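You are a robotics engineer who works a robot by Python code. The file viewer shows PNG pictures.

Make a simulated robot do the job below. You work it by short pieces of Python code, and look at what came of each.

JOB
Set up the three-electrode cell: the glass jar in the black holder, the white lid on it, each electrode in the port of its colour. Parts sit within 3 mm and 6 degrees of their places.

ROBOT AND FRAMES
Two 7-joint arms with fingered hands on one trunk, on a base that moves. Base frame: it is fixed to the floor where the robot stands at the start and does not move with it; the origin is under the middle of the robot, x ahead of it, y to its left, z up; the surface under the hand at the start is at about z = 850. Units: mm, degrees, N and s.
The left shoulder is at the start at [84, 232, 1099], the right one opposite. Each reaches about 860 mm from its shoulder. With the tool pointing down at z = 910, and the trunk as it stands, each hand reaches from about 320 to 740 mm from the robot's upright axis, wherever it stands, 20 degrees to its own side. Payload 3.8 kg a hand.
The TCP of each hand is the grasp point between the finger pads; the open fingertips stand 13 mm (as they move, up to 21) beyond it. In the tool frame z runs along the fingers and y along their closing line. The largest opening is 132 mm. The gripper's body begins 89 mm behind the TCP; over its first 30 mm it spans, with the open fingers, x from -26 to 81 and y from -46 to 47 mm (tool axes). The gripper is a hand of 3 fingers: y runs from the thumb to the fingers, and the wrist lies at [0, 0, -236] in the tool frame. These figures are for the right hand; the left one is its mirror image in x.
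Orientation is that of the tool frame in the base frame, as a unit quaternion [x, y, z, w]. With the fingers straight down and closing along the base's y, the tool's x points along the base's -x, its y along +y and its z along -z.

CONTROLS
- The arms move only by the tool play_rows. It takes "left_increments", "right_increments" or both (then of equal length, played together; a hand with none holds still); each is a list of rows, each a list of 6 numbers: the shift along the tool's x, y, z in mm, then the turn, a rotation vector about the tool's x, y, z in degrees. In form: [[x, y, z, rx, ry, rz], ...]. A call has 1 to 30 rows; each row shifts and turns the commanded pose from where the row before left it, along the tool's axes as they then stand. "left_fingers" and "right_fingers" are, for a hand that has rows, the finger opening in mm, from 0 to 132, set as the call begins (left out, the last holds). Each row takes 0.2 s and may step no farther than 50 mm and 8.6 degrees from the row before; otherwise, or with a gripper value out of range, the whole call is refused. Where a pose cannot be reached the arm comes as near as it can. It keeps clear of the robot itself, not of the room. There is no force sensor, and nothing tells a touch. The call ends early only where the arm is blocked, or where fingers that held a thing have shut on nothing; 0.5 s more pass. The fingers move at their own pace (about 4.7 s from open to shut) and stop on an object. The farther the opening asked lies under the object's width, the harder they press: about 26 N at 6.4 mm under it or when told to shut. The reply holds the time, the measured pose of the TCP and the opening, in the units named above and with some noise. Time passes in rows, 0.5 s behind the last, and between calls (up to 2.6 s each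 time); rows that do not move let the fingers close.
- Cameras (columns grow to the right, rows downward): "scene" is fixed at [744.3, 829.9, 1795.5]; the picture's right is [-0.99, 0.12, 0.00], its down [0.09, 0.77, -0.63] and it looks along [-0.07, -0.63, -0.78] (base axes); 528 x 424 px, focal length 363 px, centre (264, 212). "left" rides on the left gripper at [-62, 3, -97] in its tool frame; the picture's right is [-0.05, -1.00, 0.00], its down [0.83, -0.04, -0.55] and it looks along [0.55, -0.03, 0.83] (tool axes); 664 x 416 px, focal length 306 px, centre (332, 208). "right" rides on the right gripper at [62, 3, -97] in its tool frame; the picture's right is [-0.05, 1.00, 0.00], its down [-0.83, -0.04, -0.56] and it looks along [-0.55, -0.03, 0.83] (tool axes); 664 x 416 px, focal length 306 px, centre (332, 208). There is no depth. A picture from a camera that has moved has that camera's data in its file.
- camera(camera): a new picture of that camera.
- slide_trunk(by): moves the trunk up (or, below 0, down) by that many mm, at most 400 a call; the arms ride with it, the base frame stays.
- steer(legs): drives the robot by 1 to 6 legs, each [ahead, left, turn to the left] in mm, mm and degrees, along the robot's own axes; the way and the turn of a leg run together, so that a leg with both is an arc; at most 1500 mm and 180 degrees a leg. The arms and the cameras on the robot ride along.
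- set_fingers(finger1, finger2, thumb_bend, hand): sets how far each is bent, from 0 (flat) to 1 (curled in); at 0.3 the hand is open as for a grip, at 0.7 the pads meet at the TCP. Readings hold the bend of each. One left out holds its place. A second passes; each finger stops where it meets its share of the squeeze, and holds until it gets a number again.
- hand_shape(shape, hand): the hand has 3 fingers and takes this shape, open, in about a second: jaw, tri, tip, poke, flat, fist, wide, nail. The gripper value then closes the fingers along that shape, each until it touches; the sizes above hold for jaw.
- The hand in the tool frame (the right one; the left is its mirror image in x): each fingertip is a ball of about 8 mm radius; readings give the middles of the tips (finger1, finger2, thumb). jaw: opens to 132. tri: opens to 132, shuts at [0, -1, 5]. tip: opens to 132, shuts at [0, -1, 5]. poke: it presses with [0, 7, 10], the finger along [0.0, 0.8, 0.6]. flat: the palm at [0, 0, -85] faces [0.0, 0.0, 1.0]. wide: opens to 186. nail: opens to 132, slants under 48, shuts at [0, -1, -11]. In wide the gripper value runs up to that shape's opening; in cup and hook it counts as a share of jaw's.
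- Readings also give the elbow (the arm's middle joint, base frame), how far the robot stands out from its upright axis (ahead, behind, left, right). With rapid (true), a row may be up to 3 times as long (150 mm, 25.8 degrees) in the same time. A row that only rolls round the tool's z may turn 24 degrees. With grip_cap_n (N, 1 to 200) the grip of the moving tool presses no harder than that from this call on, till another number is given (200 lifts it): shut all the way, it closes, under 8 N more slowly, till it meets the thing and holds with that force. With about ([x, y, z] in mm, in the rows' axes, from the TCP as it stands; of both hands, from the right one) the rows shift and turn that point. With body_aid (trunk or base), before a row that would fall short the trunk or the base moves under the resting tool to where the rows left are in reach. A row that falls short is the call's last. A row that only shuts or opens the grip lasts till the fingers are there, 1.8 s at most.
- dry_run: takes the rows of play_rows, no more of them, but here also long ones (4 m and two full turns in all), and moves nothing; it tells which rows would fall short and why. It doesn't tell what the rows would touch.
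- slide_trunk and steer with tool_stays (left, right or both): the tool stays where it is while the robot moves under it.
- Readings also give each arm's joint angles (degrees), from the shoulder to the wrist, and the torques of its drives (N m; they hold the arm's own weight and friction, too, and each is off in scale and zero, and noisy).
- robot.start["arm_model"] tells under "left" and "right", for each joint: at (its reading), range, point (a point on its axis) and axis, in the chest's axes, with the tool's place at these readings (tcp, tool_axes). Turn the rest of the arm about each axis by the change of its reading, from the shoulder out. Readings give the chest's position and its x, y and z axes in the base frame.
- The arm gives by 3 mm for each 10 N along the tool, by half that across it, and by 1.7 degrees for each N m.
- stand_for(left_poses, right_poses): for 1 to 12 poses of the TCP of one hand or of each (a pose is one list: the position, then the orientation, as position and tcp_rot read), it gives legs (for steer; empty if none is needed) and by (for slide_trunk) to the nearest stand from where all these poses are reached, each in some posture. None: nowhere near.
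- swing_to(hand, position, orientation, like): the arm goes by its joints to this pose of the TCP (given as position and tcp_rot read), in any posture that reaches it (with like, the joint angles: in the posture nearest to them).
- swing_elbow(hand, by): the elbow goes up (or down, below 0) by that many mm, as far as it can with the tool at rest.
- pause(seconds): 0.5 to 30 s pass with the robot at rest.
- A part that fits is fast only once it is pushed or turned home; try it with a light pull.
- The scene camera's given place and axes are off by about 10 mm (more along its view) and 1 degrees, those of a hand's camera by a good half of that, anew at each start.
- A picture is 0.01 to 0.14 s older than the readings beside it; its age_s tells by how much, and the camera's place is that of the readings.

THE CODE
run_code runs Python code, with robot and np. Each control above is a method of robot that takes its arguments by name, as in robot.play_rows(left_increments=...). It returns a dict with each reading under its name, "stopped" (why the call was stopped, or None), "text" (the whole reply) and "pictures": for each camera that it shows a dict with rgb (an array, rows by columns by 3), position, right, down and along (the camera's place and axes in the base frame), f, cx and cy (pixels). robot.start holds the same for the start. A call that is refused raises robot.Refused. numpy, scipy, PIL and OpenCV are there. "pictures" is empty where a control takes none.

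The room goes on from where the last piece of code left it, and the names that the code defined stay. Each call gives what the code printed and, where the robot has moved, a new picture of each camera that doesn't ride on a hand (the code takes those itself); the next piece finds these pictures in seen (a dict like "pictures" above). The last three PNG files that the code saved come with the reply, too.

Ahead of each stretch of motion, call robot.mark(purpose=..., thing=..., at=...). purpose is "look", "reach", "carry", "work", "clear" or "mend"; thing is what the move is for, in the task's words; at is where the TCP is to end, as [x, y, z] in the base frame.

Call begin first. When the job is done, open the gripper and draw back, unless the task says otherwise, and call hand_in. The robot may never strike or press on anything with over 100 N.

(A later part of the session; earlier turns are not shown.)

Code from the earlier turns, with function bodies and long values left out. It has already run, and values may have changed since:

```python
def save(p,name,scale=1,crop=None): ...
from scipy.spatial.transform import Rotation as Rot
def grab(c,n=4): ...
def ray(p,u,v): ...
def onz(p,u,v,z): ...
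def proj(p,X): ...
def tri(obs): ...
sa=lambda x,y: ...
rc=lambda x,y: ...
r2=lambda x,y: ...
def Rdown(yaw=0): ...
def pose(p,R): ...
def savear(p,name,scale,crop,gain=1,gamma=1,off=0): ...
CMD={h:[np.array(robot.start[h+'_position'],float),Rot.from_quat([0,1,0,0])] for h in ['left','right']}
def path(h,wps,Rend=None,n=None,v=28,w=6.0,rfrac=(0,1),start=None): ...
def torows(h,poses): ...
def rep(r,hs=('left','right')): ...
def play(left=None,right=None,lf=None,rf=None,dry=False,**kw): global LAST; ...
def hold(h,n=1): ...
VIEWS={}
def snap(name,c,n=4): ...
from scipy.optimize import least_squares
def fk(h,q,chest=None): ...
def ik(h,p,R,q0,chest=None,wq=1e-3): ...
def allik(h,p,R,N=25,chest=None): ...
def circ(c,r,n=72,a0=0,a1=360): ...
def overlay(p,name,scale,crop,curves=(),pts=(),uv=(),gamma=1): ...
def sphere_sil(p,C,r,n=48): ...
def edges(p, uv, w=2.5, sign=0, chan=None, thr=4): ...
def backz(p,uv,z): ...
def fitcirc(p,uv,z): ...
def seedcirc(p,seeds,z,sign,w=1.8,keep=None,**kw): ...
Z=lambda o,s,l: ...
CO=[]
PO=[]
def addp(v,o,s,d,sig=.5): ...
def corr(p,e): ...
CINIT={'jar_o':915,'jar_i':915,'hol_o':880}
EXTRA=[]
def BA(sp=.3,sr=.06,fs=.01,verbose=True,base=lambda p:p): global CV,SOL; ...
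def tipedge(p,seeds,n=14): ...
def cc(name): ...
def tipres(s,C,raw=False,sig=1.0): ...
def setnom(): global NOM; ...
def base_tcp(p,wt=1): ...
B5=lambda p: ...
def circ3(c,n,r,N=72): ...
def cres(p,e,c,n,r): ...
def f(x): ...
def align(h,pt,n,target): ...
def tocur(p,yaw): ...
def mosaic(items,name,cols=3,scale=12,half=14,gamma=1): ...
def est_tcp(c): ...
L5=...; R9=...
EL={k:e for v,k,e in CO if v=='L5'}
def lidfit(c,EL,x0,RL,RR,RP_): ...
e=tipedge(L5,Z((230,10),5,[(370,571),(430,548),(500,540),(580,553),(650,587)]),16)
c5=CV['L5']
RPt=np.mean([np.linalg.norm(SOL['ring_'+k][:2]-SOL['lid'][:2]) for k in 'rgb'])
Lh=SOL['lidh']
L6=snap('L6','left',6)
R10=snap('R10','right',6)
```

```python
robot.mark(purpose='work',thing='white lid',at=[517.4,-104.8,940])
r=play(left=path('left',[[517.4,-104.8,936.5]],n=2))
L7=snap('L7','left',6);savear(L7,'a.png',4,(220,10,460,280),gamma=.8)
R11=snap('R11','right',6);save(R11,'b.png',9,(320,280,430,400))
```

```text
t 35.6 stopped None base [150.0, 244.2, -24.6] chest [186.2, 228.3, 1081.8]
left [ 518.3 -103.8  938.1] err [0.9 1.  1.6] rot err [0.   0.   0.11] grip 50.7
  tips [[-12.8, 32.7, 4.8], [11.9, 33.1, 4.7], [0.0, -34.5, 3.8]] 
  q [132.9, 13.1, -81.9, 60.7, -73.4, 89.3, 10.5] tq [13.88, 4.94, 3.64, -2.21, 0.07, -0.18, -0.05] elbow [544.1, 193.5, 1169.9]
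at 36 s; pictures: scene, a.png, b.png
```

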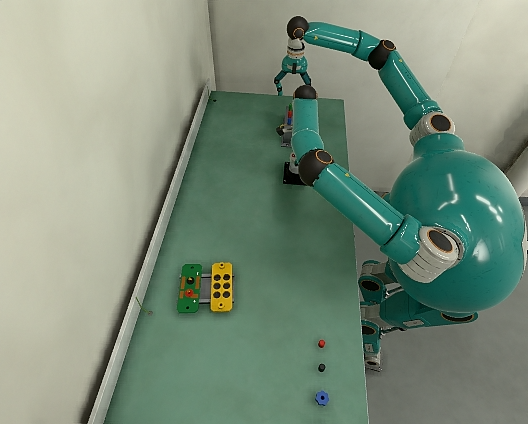

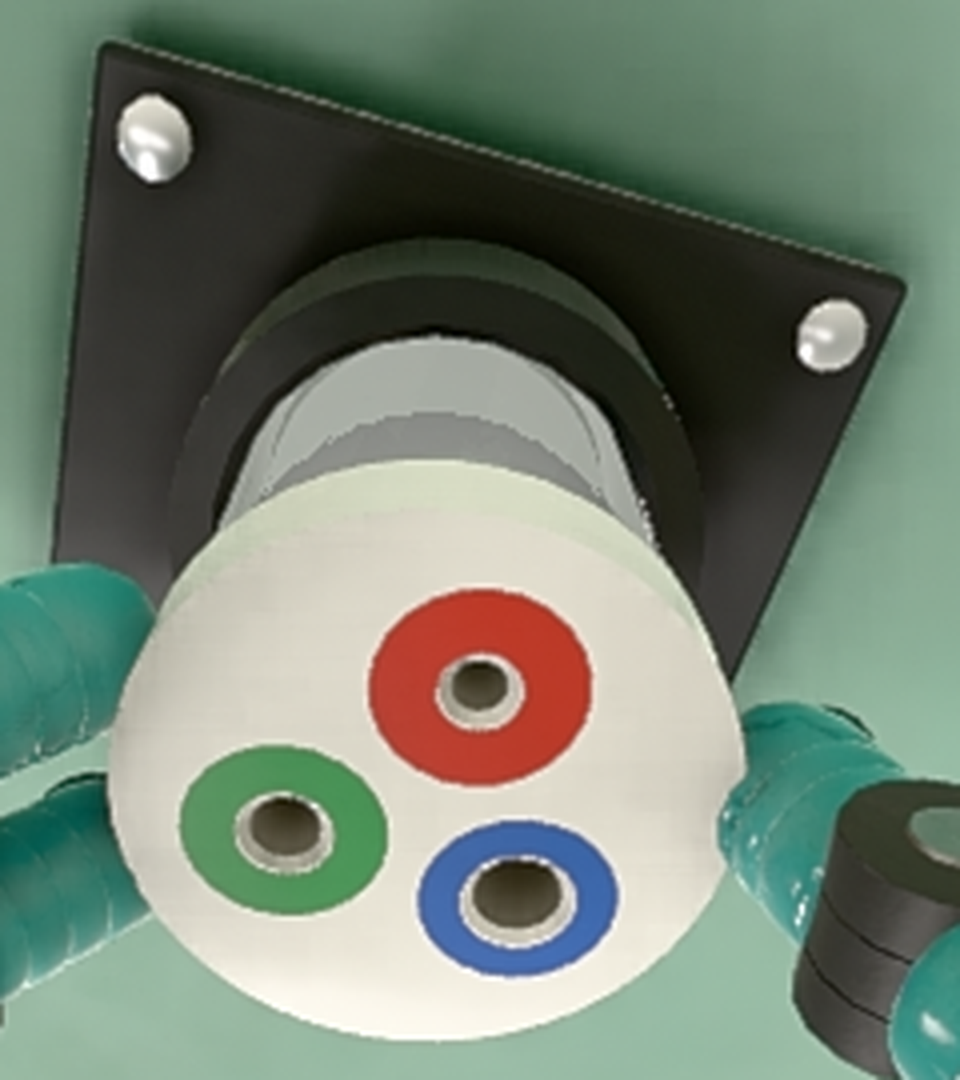

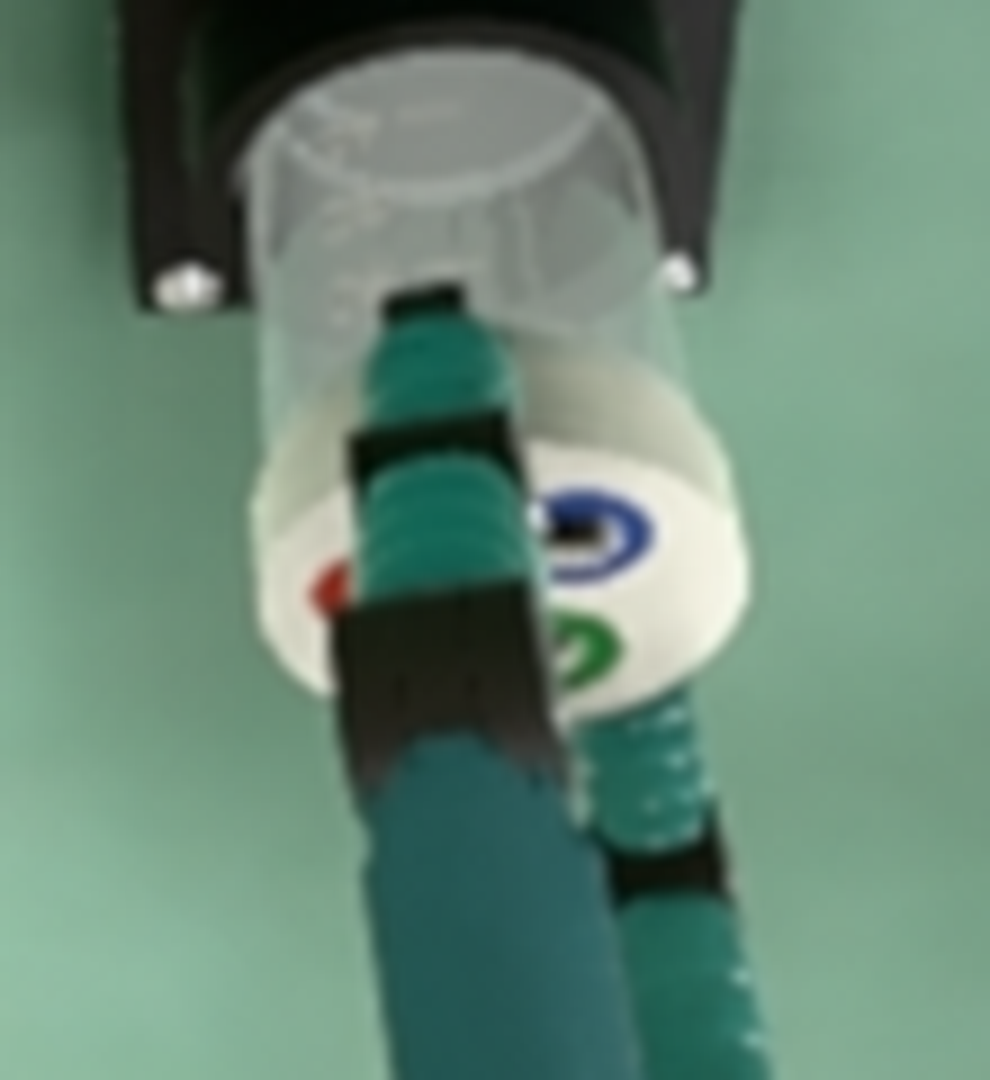

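```python
tp=np.array([518+155*np.cos(np.radians(30)),-103+155*np.sin(np.radians(30)),972])
RL_=Rot.from_euler('z',30,degrees=True)*Rot.from_euler('y',20,degrees=True)*Rdown(0)
robot.mark(purpose='clear',thing='white lid',at=tp.round().tolist())
p0=CMD['left'][0]+[0,0,2.8];a=[(p0,CMD['left'][1])]*3
b=path('left',[p0+[0,0,24],[550,-88,982],tp],RL_,n=10,rfrac=(.2,1),start=a[-1])
d=play(left=a+b,dry=True)
if 'every row is in reach' in d['text']:
    r=play(left=a+b,lf=72)
    L8=snap('L8','left',6);save(L8,'a.png',2)
    R12=snap('R12','right',6);save(R12,'b.png',9,(320,240,430,380))
```

```text
every row is in reach
left fingertips at the last pose, as now bent (base frame): [[644.0, 9.0, 963.0], [624.0, -3.0, 971.0], [668.0, -55.0, 968.0]]
t 38.6 stopped None base [150.0, 244.2, -24.6] chest [186.3, 228.0, 1081.6]
left [651.5 -22.8 971.4] err [-0.7  2.7 -0.6] rot err [ 0.24 -0.04 -0.04] grip 71.6
  tips [[-12.0, 43.3, 4.5], [11.9, 44.0, 5.4], [0.3, -45.1, 3.9]] 
  q [124.7, 33.3, -77.3, 55.6, -61.1, 91.1, 15.8] tq [18.76, 5.51, 4.91, -1.65, 0.2, -0.14, 0.03] elbow [615.3, 293.5, 1157.4]
at 39 s; pictures: scene, a.png, b.png
```

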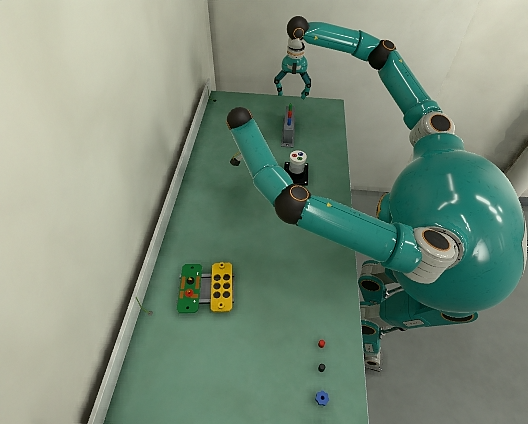

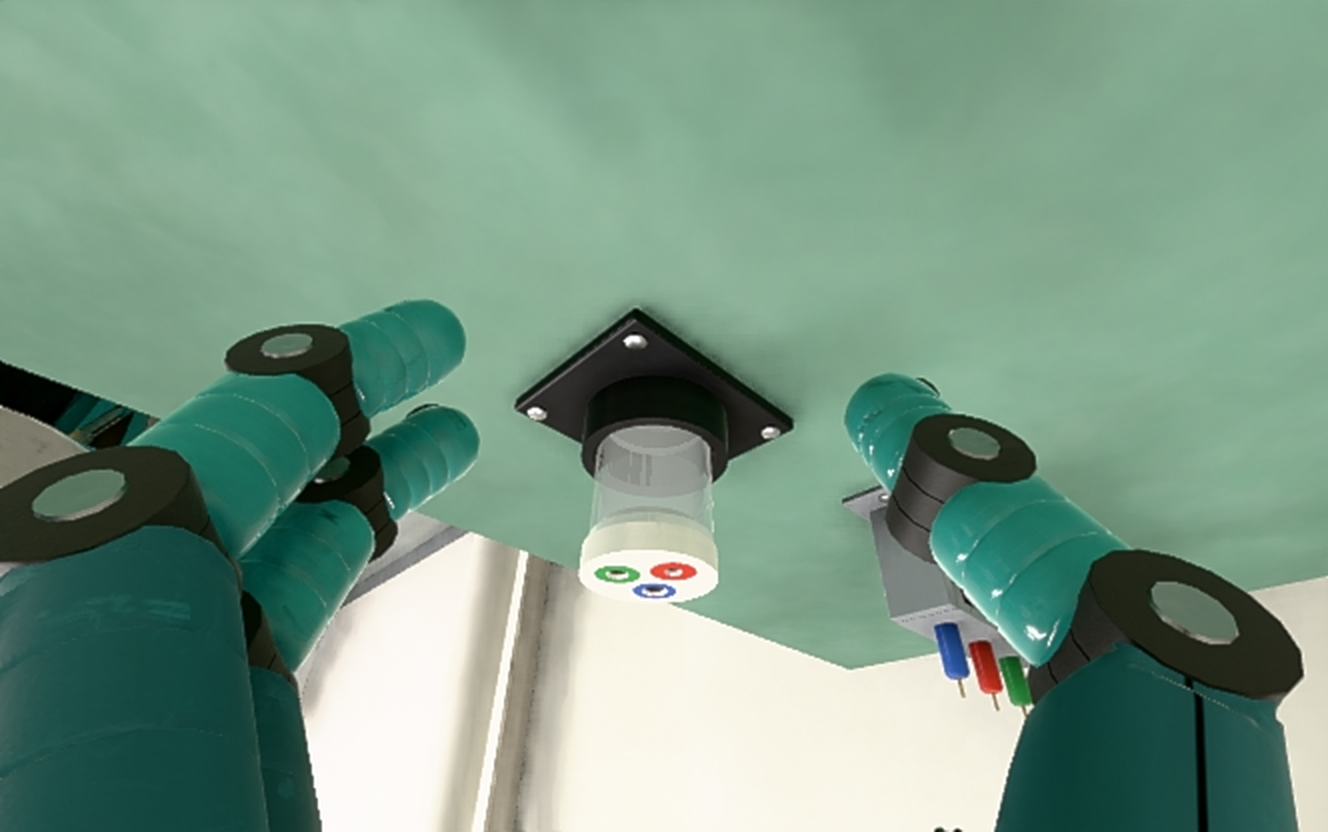

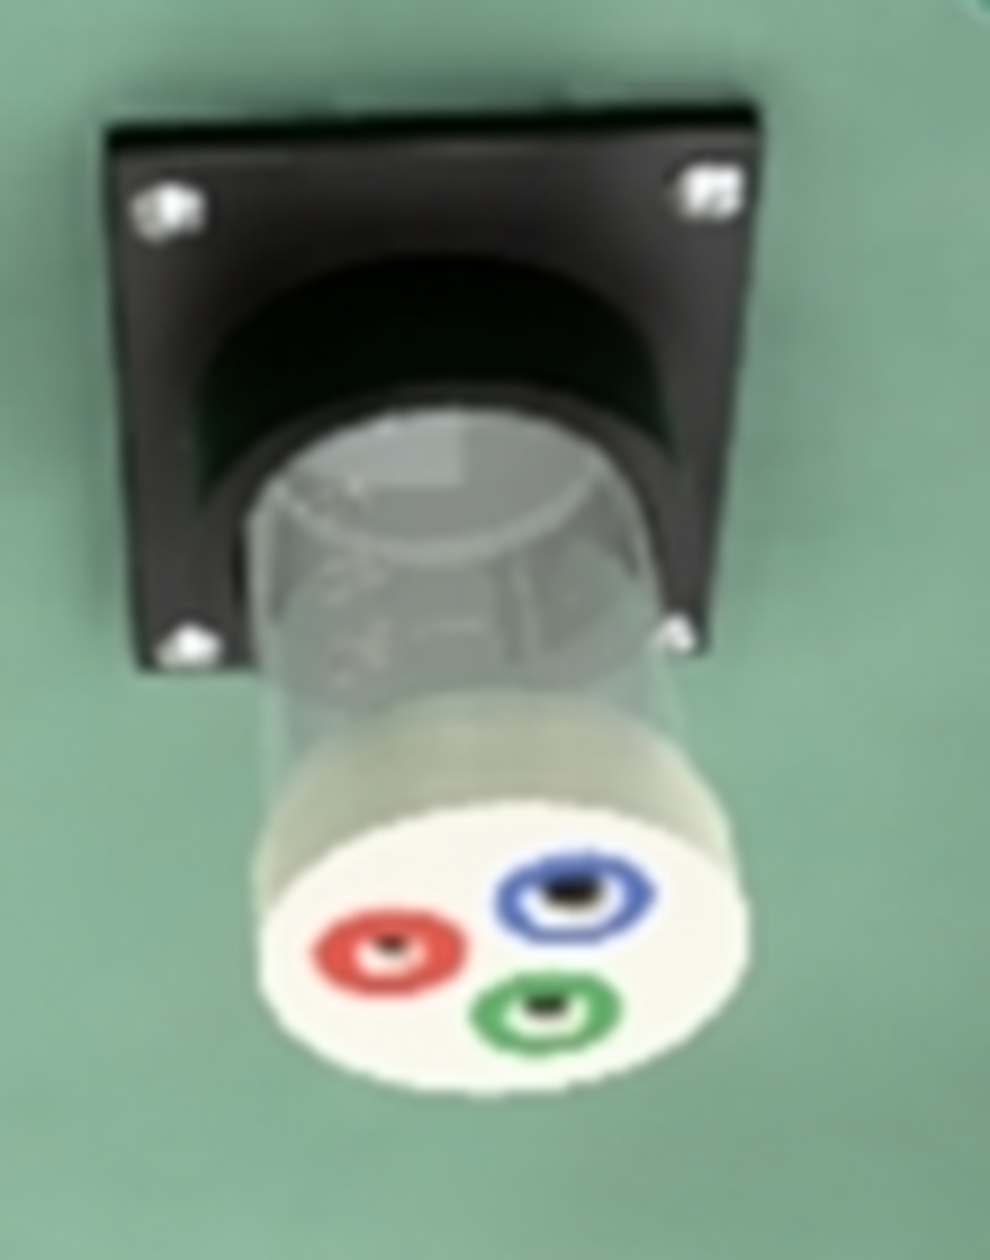

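```python
Rr=Rdown(78);yt=Rr.apply([0,1,0])
tp=SOL['cap_r']-3*yt;tp[2]=948.5;print(tp)
robot.mark(purpose='reach',thing='red electrode',at=tp.round(1).tolist())
r=play(right=path('right',[tp+[0,0,30],tp],Rr,n=8),rf=22)
R13=snap('R13','right',6);save(R13,'a.png',2);save(R13,'b.png',6,(230,110,430,280))
L9=snap('L9','left',6);save(L9,'c.png',5,(270,220,530,400))
```

```text
[ 510.80929849 -347.47312885  948.5       ]
t 40.5 stopped None base [150.0, 244.2, -24.6] chest [186.4, 228.1, 1081.6]
right [ 511.9 -347.6  949.7] err [ 1.1 -0.1  1.2] rot err [0.   0.   0.23] grip 22.0
  tips [[11.9, 18.2, 5.3], [-11.8, 18.7, 5.1], [0.3, -19.9, 4.4]] 
  q [115.9, 80.5, -81.9, 76.7, -77.2, 93.0, 9.2] tq [14.27, 4.04, 5.86, -0.86, 0.01, 0.02, -0.03] elbow [216.6, -307.1, 1164.7]
at 41 s; pictures: scene, a.png, b.png, c.png
```

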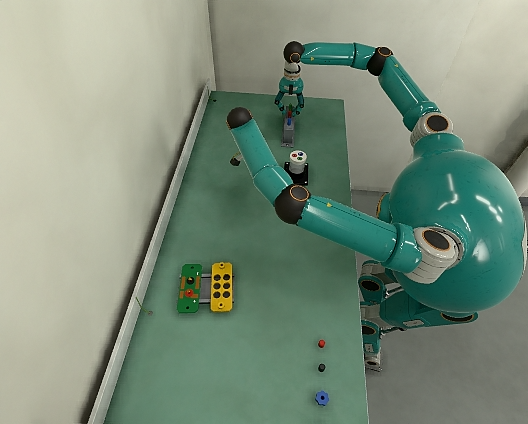

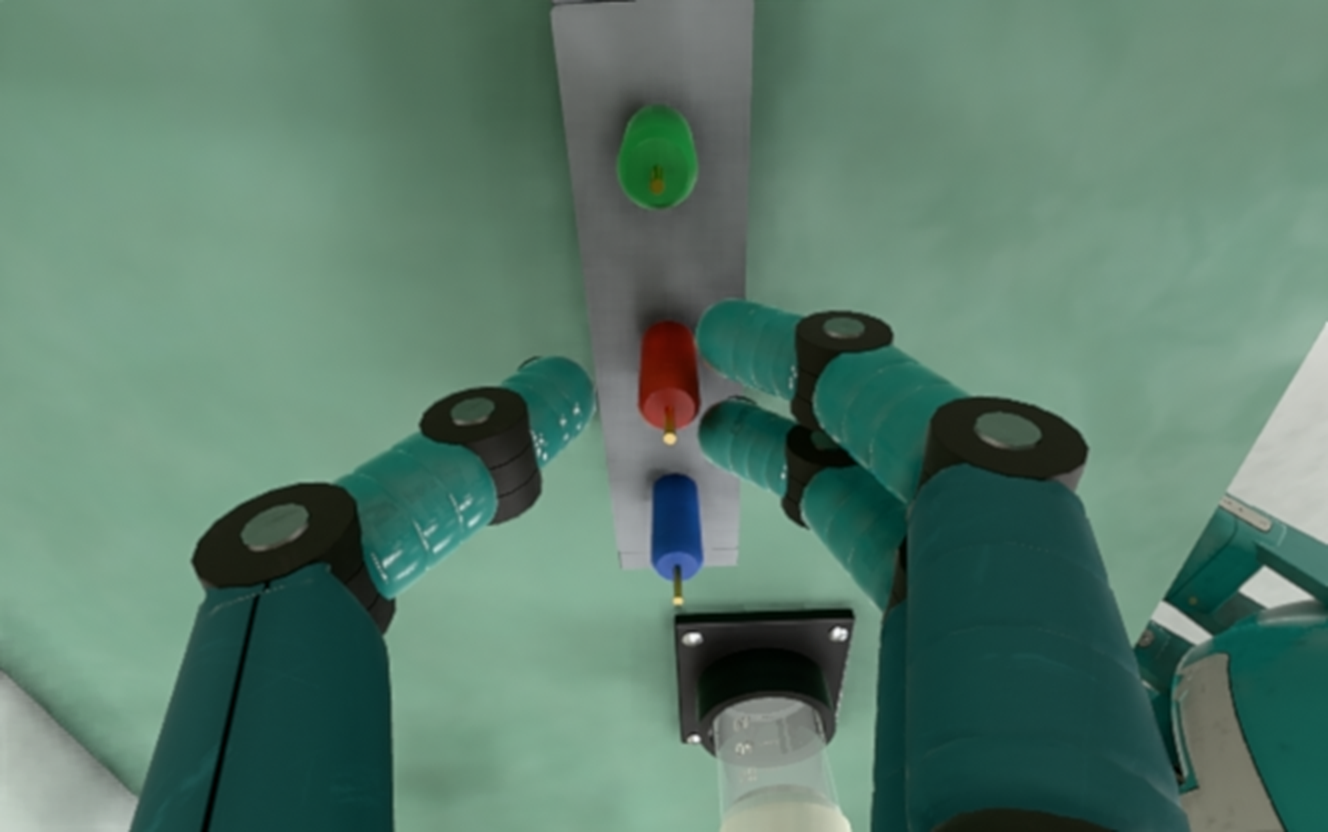

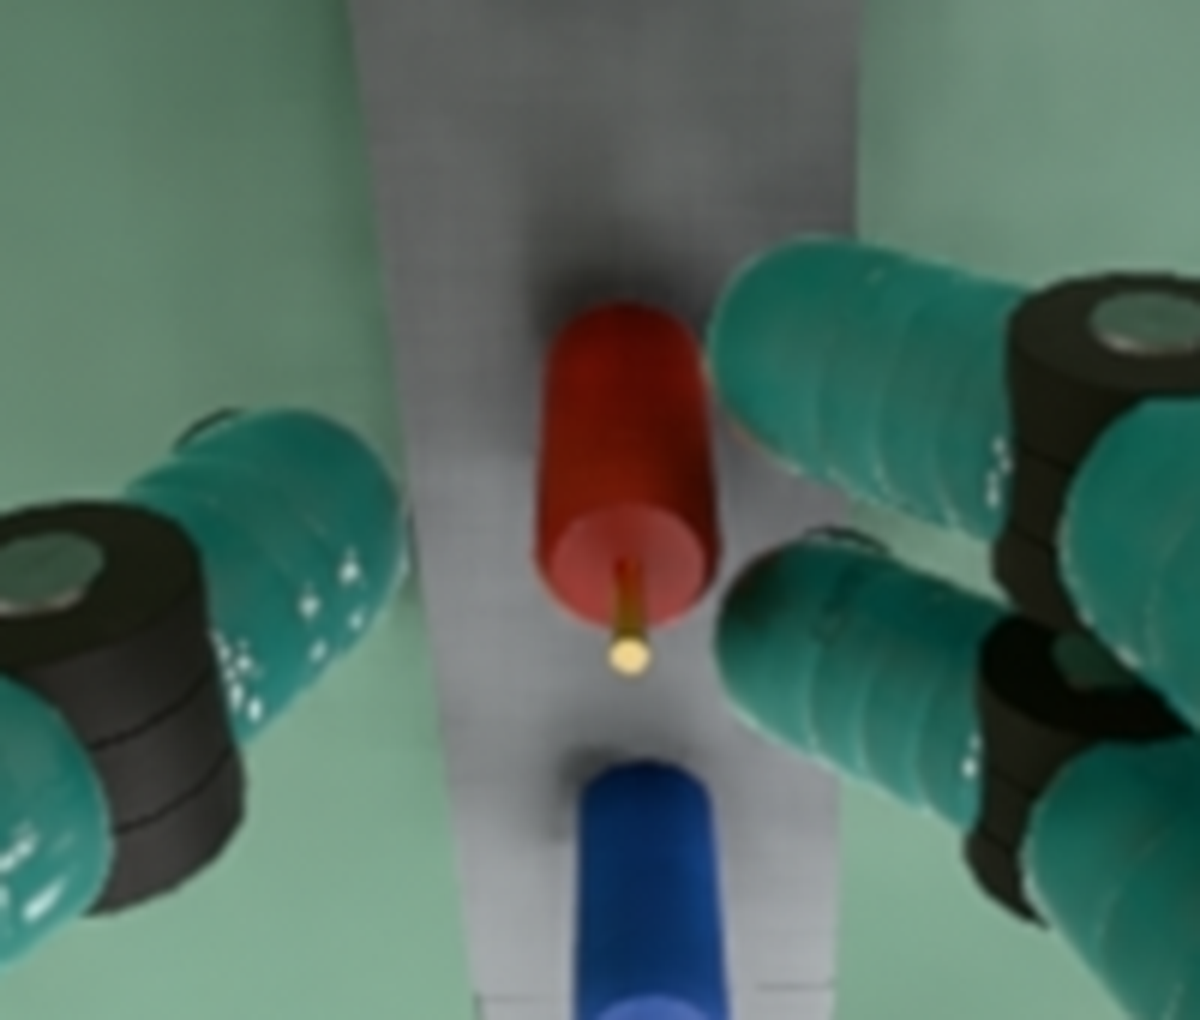

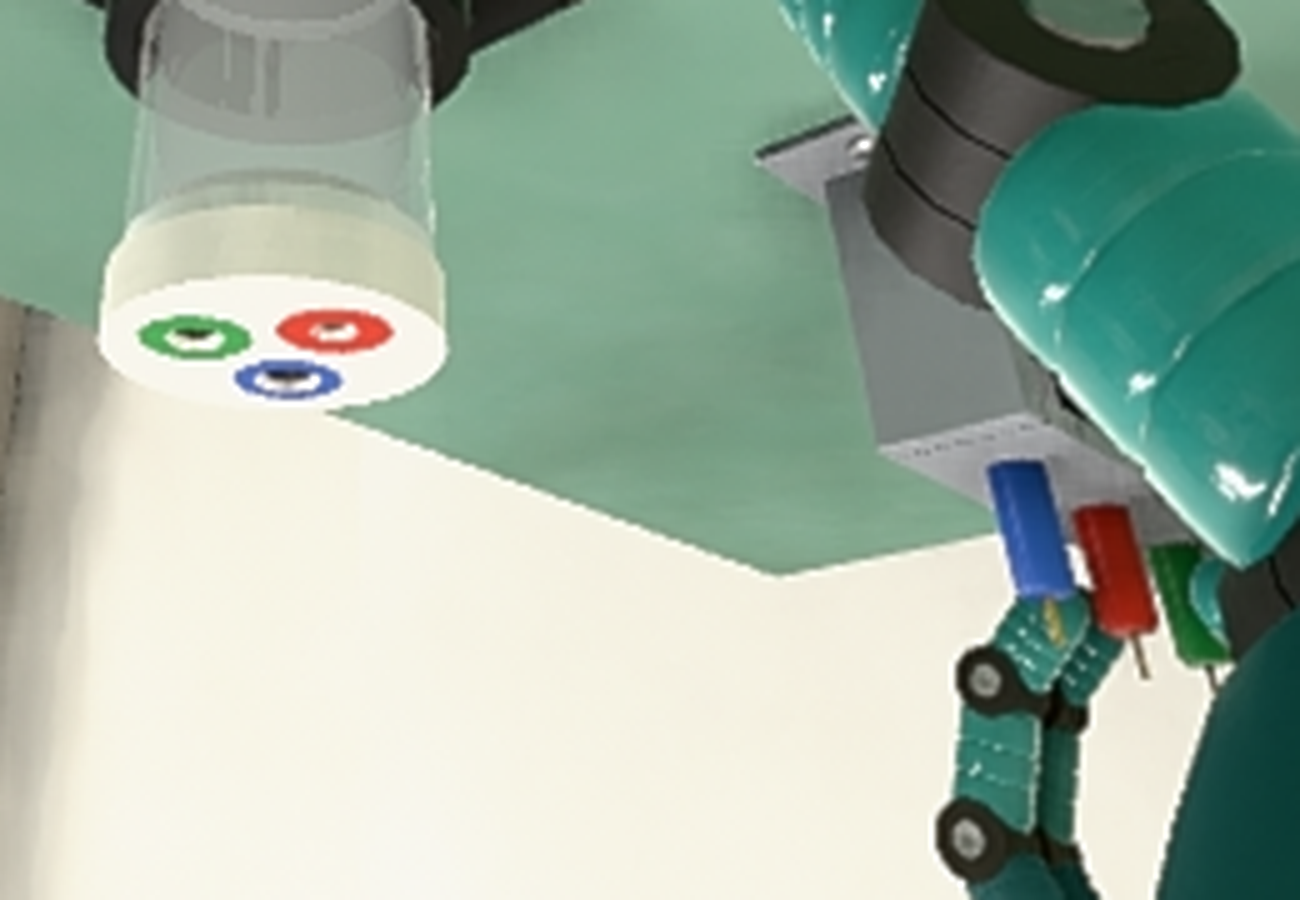

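```python
addp('R13',(230,110),6,{'pin_r':(629,657),'cap_r':(628,567)})
addp('R13',(0,0),2,{'pin_g':(657,186),'pin_b':(678.5,601),'h1':(692,638.5),'h2':(839,634),'rt2':(620,570),'rt1':(738,566)},.6)
addp('L8',(0,0),2,{'h3':(635,342),'h1':(770,433.5),'h4':(536.5,413.5)})
addp('L8',(270,220),5,{'pin_r':(1146,679),'pin_b':(1060,645),'rt1':(877,447),'rt2':(1028,414)})
addp('L8',(270,220),5,{'port_r':(334,331),'port_g':(195,336),'port_b':(289,379)},.3)
addp('R12',(320,240),9,{'port_r':(390,952),'port_g':(546,1012),'port_b':(574,898)},.3)
addp('R12',(320,240),9,{'h1':(167,211),'h2':(709,192),'h3':(188,648)})
setnom();BA(sp=.5,sr=.08,base=B5,verbose=['m_l','m_r','v_L8','v_R13','port','cap','pin','rt1','hol'])
pe,Re=est_tcp(CV['R13']);print(pe,pe-CMD['right'][0]);print('cap in tool',Re.inv().apply(SOL['cap_r']-pe))
```

```text
left [-62.43   3.08 -97.21]
right [ 62.43   3.08 -97.21]
cost 180.1
m_left [ 1.5  -1.77  1.    0.25 -0.12  0.16 -0.  ] +- [0.4 0.3 0.5 0.1 0.1 0.1 0. ]
m_right [ 3.21  1.46 -8.13  0.33  0.19  0.07 -0.  ] +- [0.2 0.3 0.5 0.1 0.1 0.1 0. ]
v_L8 [ 0.33  0.48  0.13 -0.05  0.02 -0.01] +- [0.4 0.5 0.5 0.1 0.1 0.1]
v_R13 [-0.34 -0.25  0.41  0.01 -0.01 -0.  ] +- [0.3 0.3 0.4 0.1 0.1 0.1]
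cap_b [ 517.17 -302.44  951.56] +- [0.3 0.3 0.6]
cap_g [ 498.28 -390.92  951.59] +- [0.4 0.4 0.9]
cap_r [ 507.74 -346.68  951.33] +- [0.3 0.3 0.6]
pin_b [ 517.12 -302.52  961.4 ] +- [0.3 0.4 0.6]
pin_g [ 498.36 -390.73  961.52] +- [0.3 0.4 0.8]
pin_r [ 507.71 -346.63  961.46] +- [0.3 0.3 0.6]
port_b [ 507.34 -112.16  941.45] +- [0.5 0.5 0.6]
port_g [514.4  -89.46 941.22] +- [0.5 0.5 0.6]
port_r [ 530.19 -106.78  941.46] +- [0.5 0.5 0.6]
rt1 [ 505.86 -268.66  922.99] +- [0.3 0.3 0.6]
hol_o [ 517.69 -102.82  883.16   35.07] +- [0.3 0.3 0.6 0.1]
bad []
[ 511.96893119 -348.03213737  949.24868472] [ 1.1596327  -0.55900852  0.74868472]
cap in tool [-0.46748102  4.41209571 -2.08195983]
at 41 s; pictures: none, as the robot has not moved
```

```python
tp=CMD['right'][0]+Rr.apply([-0.4,0.9,0.7])
r=play(right=[(tp,Rr)]*6,rf=0,grip_cap_n=6)
R14=snap('R14','right',6);save(R14,'b.png',6,(230,110,430,280))
L10=snap('L10','left',6);save(L10,'c.png',9,(430,280,540,400))
print(r['right_bend'])
```

```text
t 42.2 stopped None base [150.0, 244.2, -24.6] chest [186.4, 228.2, 1081.6]
right [ 511.6 -347.6  948.6] err [ 1.6 -0.7  0.8] rot err [-0.02 -0.16  0.23] grip 0.9
  tips [[11.8, 11.2, 5.7], [-12.9, 9.4, 5.2], [0.2, -8.4, 3.6]] 
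  q [115.8, 80.7, -81.9, 77.2, -77.2, 92.9, 9.5] tq [14.18, 3.78, 5.56, -0.88, 0.04, 0.19, -0.01] elbow [212.5, -306.5, 1161.7]
[0.68, 0.7, 0.7]
at 42 s; pictures: scene, b.png, c.png
```

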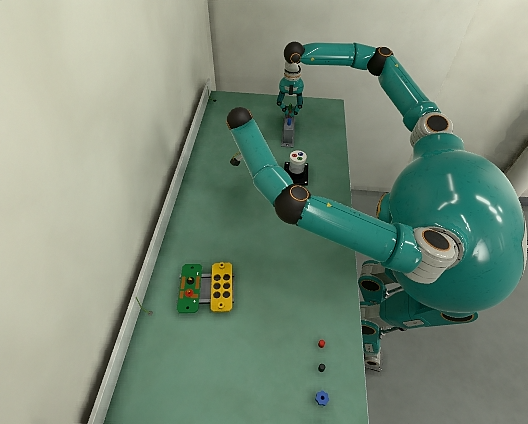

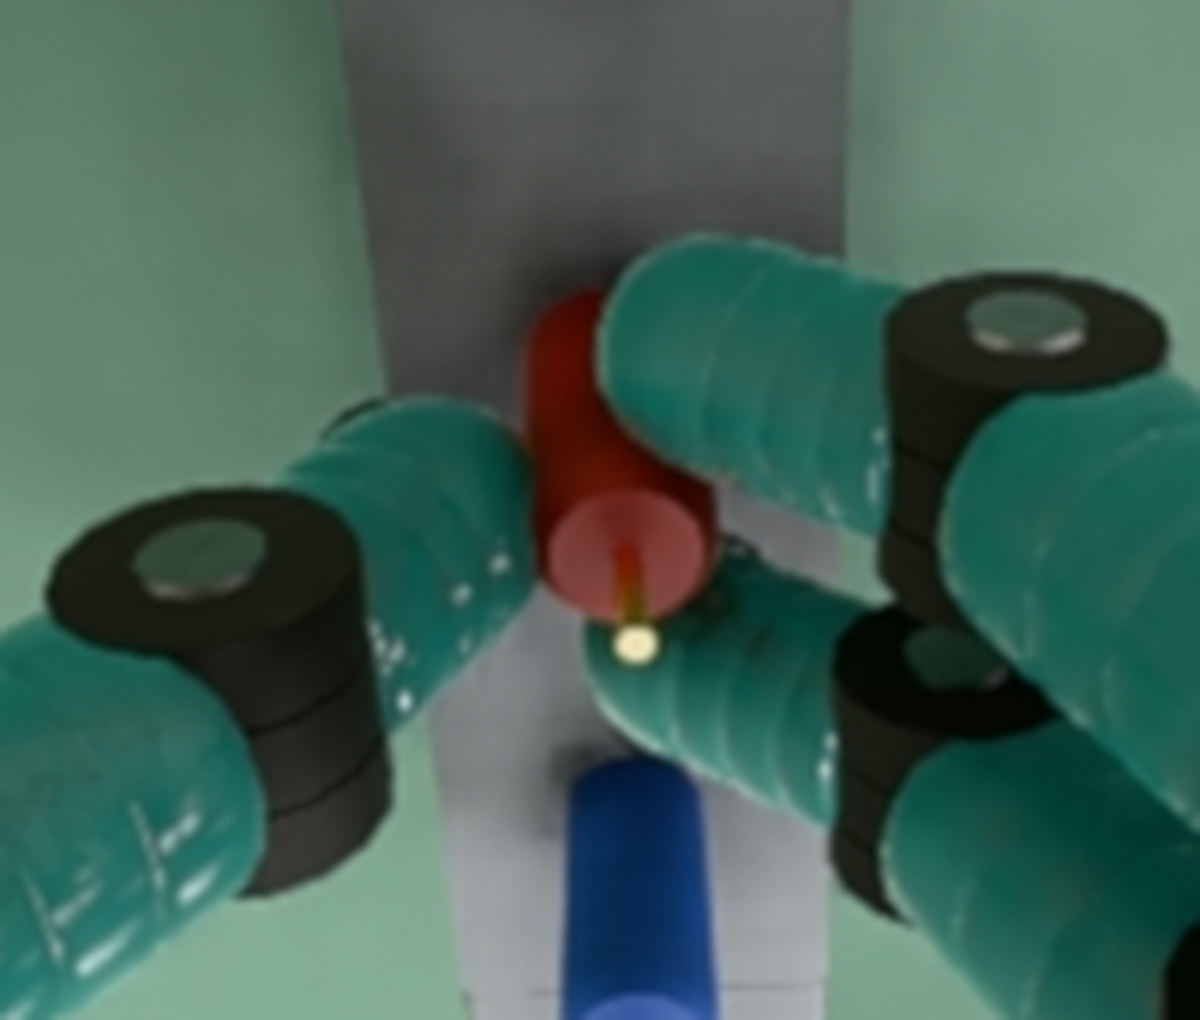

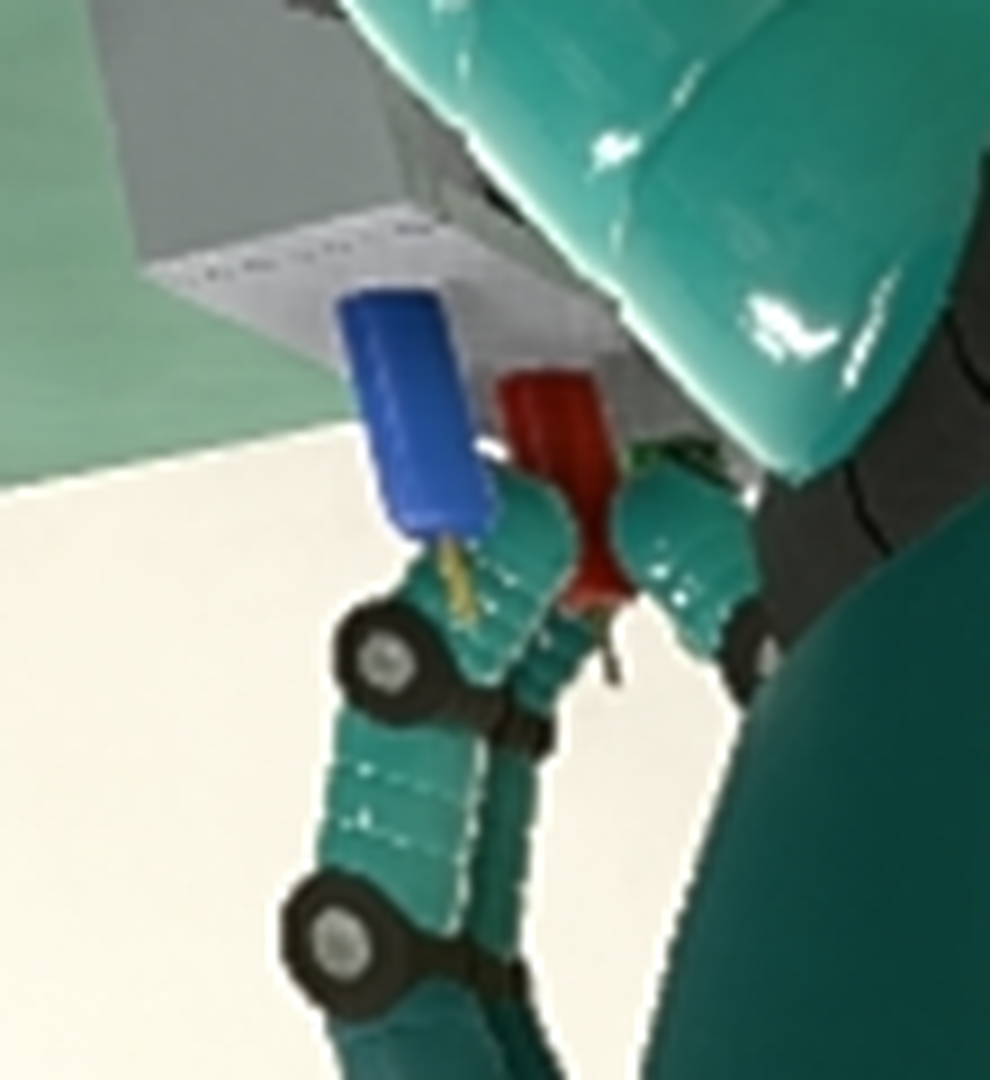

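```python
robot.mark(purpose='carry',thing='red electrode',at=[534,-107.7,967])
r=play(right=path('right',[CMD['right'][0]+[0,0,88]],n=9))
R15=snap('R15','right',6);save(R15,'b.png',6,(250,60,430,260))
L11=snap('L11','left',6);save(L11,'c.png',9,(430,296,540,416))
S2=snap('S2','scene',6);save(S2,'a.png',10,(255,55,325,155))
print(r['right_bend'])
```

```text
t 44.3 stopped None base [150.0, 244.2, -24.6] chest [186.3, 228.2, 1081.6]
right [ 511.2 -347.5 1036.1] err [ 1.2 -0.6  0.3] rot err [0.   0.   0.39] grip 1.8
  tips [[11.8, 11.2, 5.7], [-11.1, 9.0, 4.8], [0.2, -8.4, 3.6]] 
  q [124.1, 78.4, -78.7, 69.3, -77.3, 104.7, 7.0] tq [14.92, 2.87, 5.58, -0.58, -0.01, 0.07, 0.05] elbow [226.8, -294.1, 1191.5]
[0.68, 0.7, 0.7]
at 44 s; pictures: scene, b.png, c.png, a.png
```

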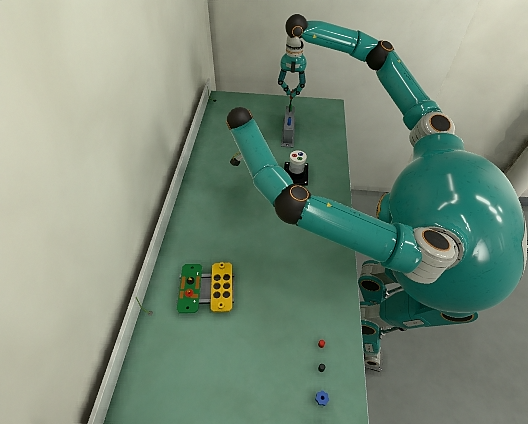

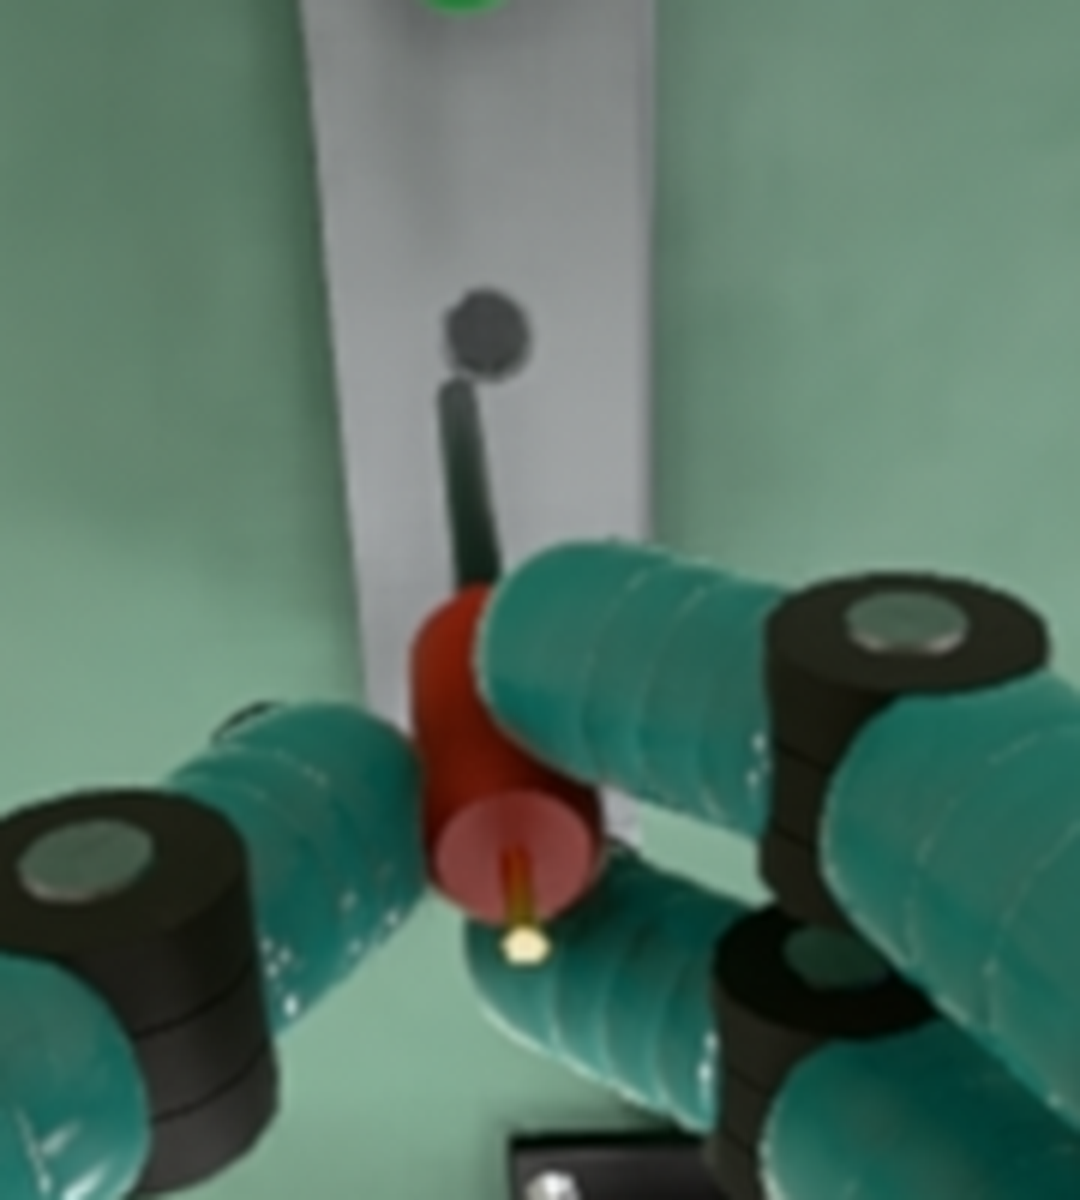

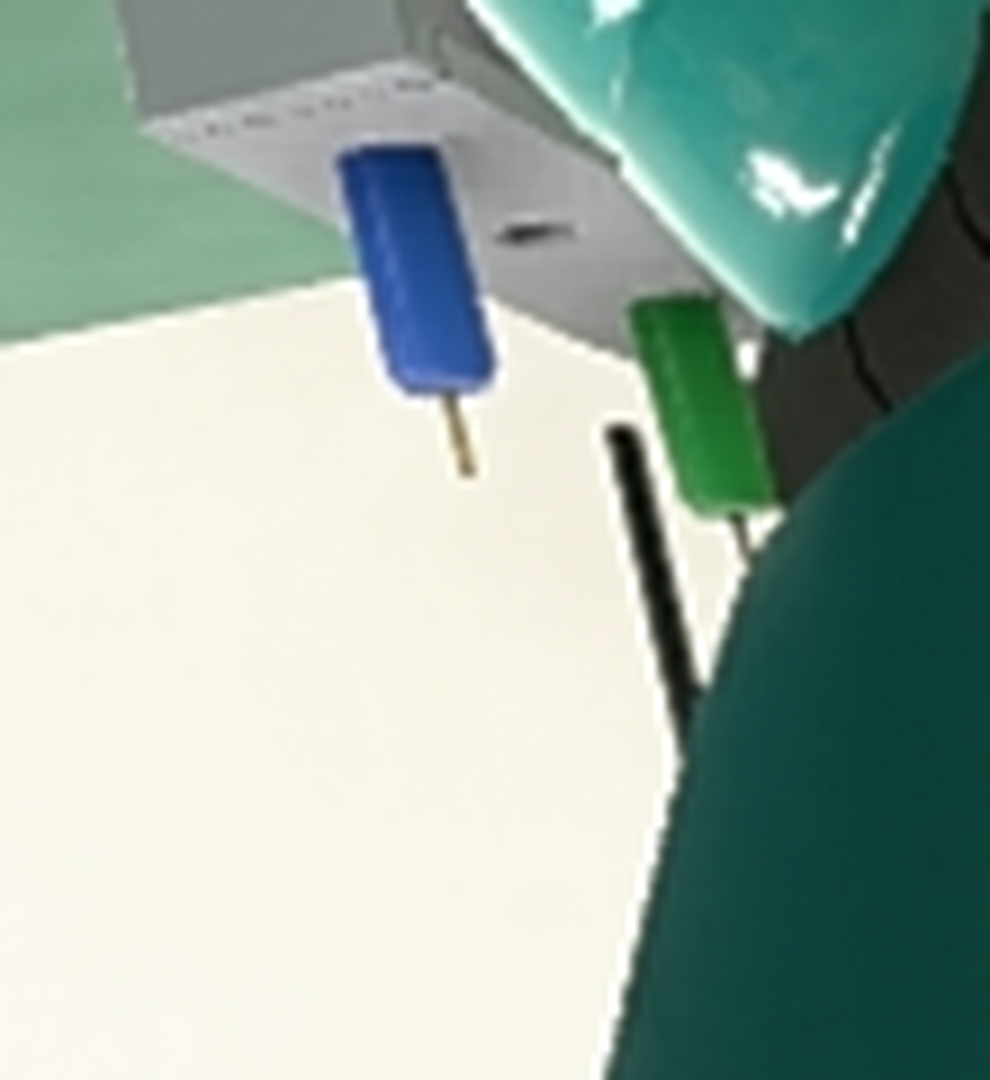

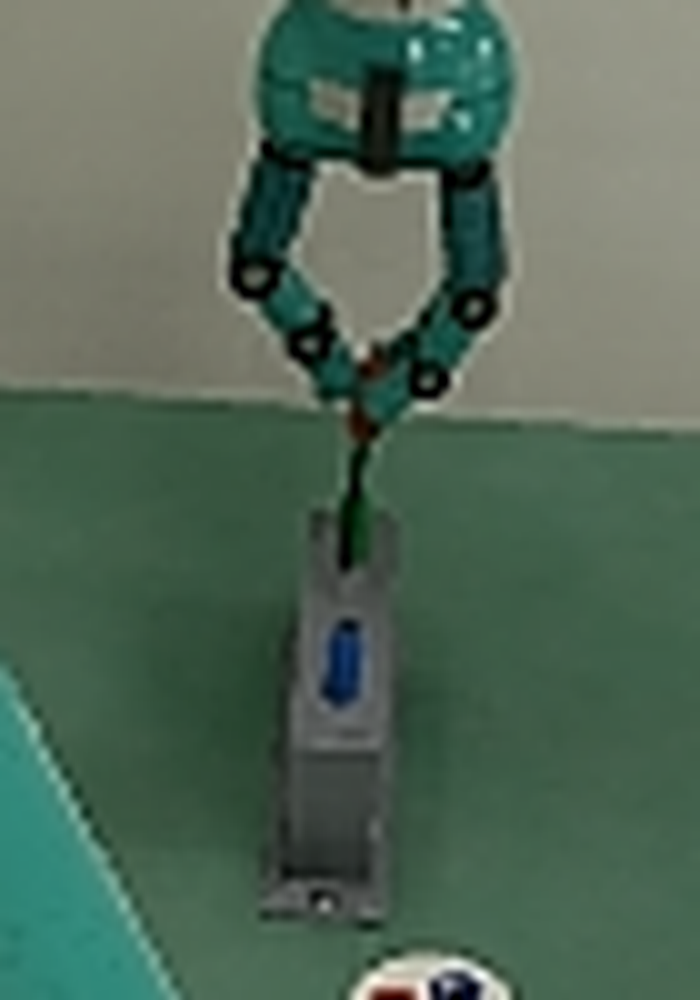

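```python
def cb(name):
    p=B5(VIEWS[name]);return corr(p,SOL['m_'+p['cam']])
def withrgb(c,p):
    q=dict(c);q['rgb']=p['rgb'];return q
c15=cb('R15');cL=CV['L8']
tip,res=tri([(c15,*Z((250,60),6,(456,395))),(cL,*Z((430,296),9,(620,428)))]);print(tip,res)
pe,Re=est_tcp(c15);tip_t=Re.inv().apply(tip-pe)
nR=corr(NOM['right'],SOL['m_right'])
top_t=onz(nR,*Z((250,60),6,(515,851)),-2.9);print(tip_t,top_t,np.linalg.norm(tip_t-top_t))
ax=(tip_t-top_t)/np.linalg.norm(tip_t-top_t);print(np.degrees(ax[:2]))
print('hole',onz(c15,*Z((250,60),6,(488,335)),923))
overlay(withrgb(nR,R15),'b.png',6,(250,60,430,260),curves=[circ3(top_t+ax*1,ax,6),circ3(top_t+ax*28,ax,6),circ3(tip_t,ax,2),circ3(top_t+ax*50,ax,2),circ3(top_t-ax*10,ax,1)])
```

```text
[ 510.46032441 -348.47598588  948.42896007] [array([0.1, 0. ]), array([ 0.1, -0. ])]
[ 1.88809895  0.02774174 87.78171638] [ 1.29893375  5.01110722 -2.9       ] 90.82045327421365
[ 0.37168587 -3.1438492 ]
hole [ 507.4921132  -346.48971787  923.        ]
at 44 s; pictures: b.png
```

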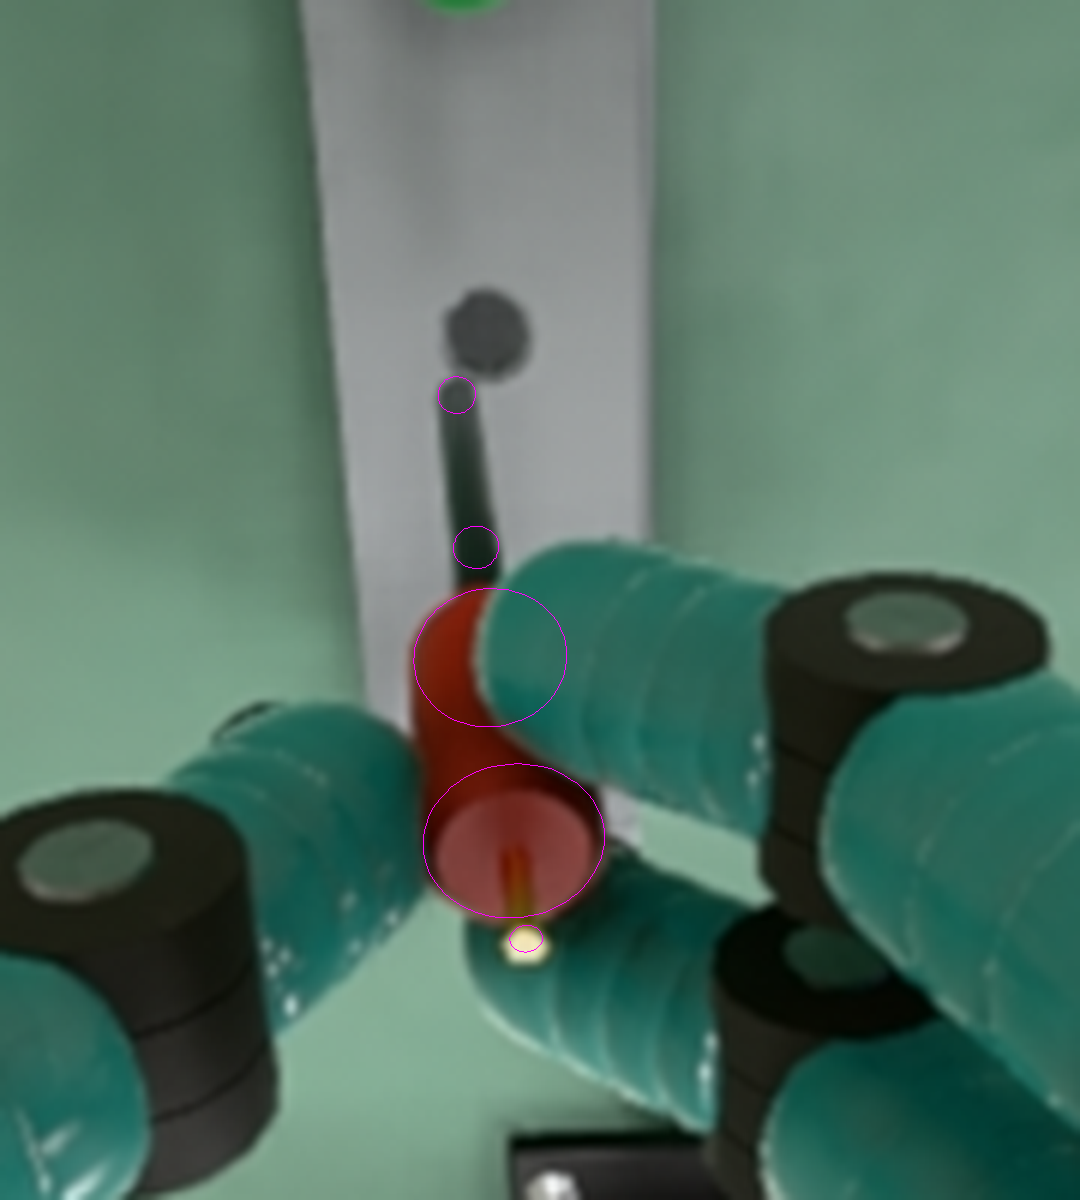

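```python
top_t=onz(nR,*Z((250,60),6,(515,851)),-2.0);ax=(tip_t-top_t)/np.linalg.norm(tip_t-top_t)
def upright(ax,yaw):
    R=Rdown(yaw);a=R.apply(ax);c=np.cross(a,[0,0,-1]);return Rot.from_rotvec(c/np.linalg.norm(c)*np.arcsin(np.linalg.norm(c)))*R
def tippath(wps,Rend=None,start=None,**kw):
    p,R=start or CMD['right']
    return [(q-Q.apply(tip_t),Q) for q,Q in path('right',wps,Rend,start=(p+R.apply(tip_t),R),**kw)]
def ctip(): return CMD['right'][0]+CMD['right'][1].apply(tip_t)
off=pe-CMD['right'][0];print(off,ctip())
port=SOL['port_r'].copy()
pp=tippath([[519,-332,975],[529,-240,985],port+[0,-14,30],port+[0,0,9]-off],upright(ax,78),n=14)
robot.mark(purpose='carry',thing='red electrode',at=(pp[-1][0]-[0,0,71]).round(1).tolist())
d=play(right=pp,dry=True)
if 'every row is in reach' in d['text']:
    r=play(right=pp)
    R16=snap('R16','right',6);save(R16,'a.png',6,(250,20,450,260))
    L12=snap('L12','left',6);save(L12,'b.png',8,(270,260,390,416))
```

```text
[0.88073583 0.23469653 0.41113772] [ 509.59243696 -348.73582091  948.01828362]
every row is in reach
right fingertips at the last pose, as now bent (base frame): [[522.0, -117.0, 1034.0], [528.0, -94.0, 1034.0], [544.0, -109.0, 1034.0]]
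t 47.4 stopped None base [150.0, 244.2, -24.6] chest [186.4, 228.1, 1081.4]
right [ 536.4 -107.2 1039.3] err [2.2 0.1 1.6] rot err [ 0.22 -0.18  0.14] grip 1.8
  tips [[11.8, 11.2, 5.7], [-11.1, 9.0, 4.8], [0.2, -8.4, 3.6]] 
  q [131.0, 65.3, -78.0, 93.6, -65.3, 101.0, 46.8] tq [15.3, 3.02, 5.72, -1.76, 0.05, 0.05, 0.01] elbow [291.9, -258.7, 1215.5]
at 47 s; pictures: scene, a.png, b.png
```

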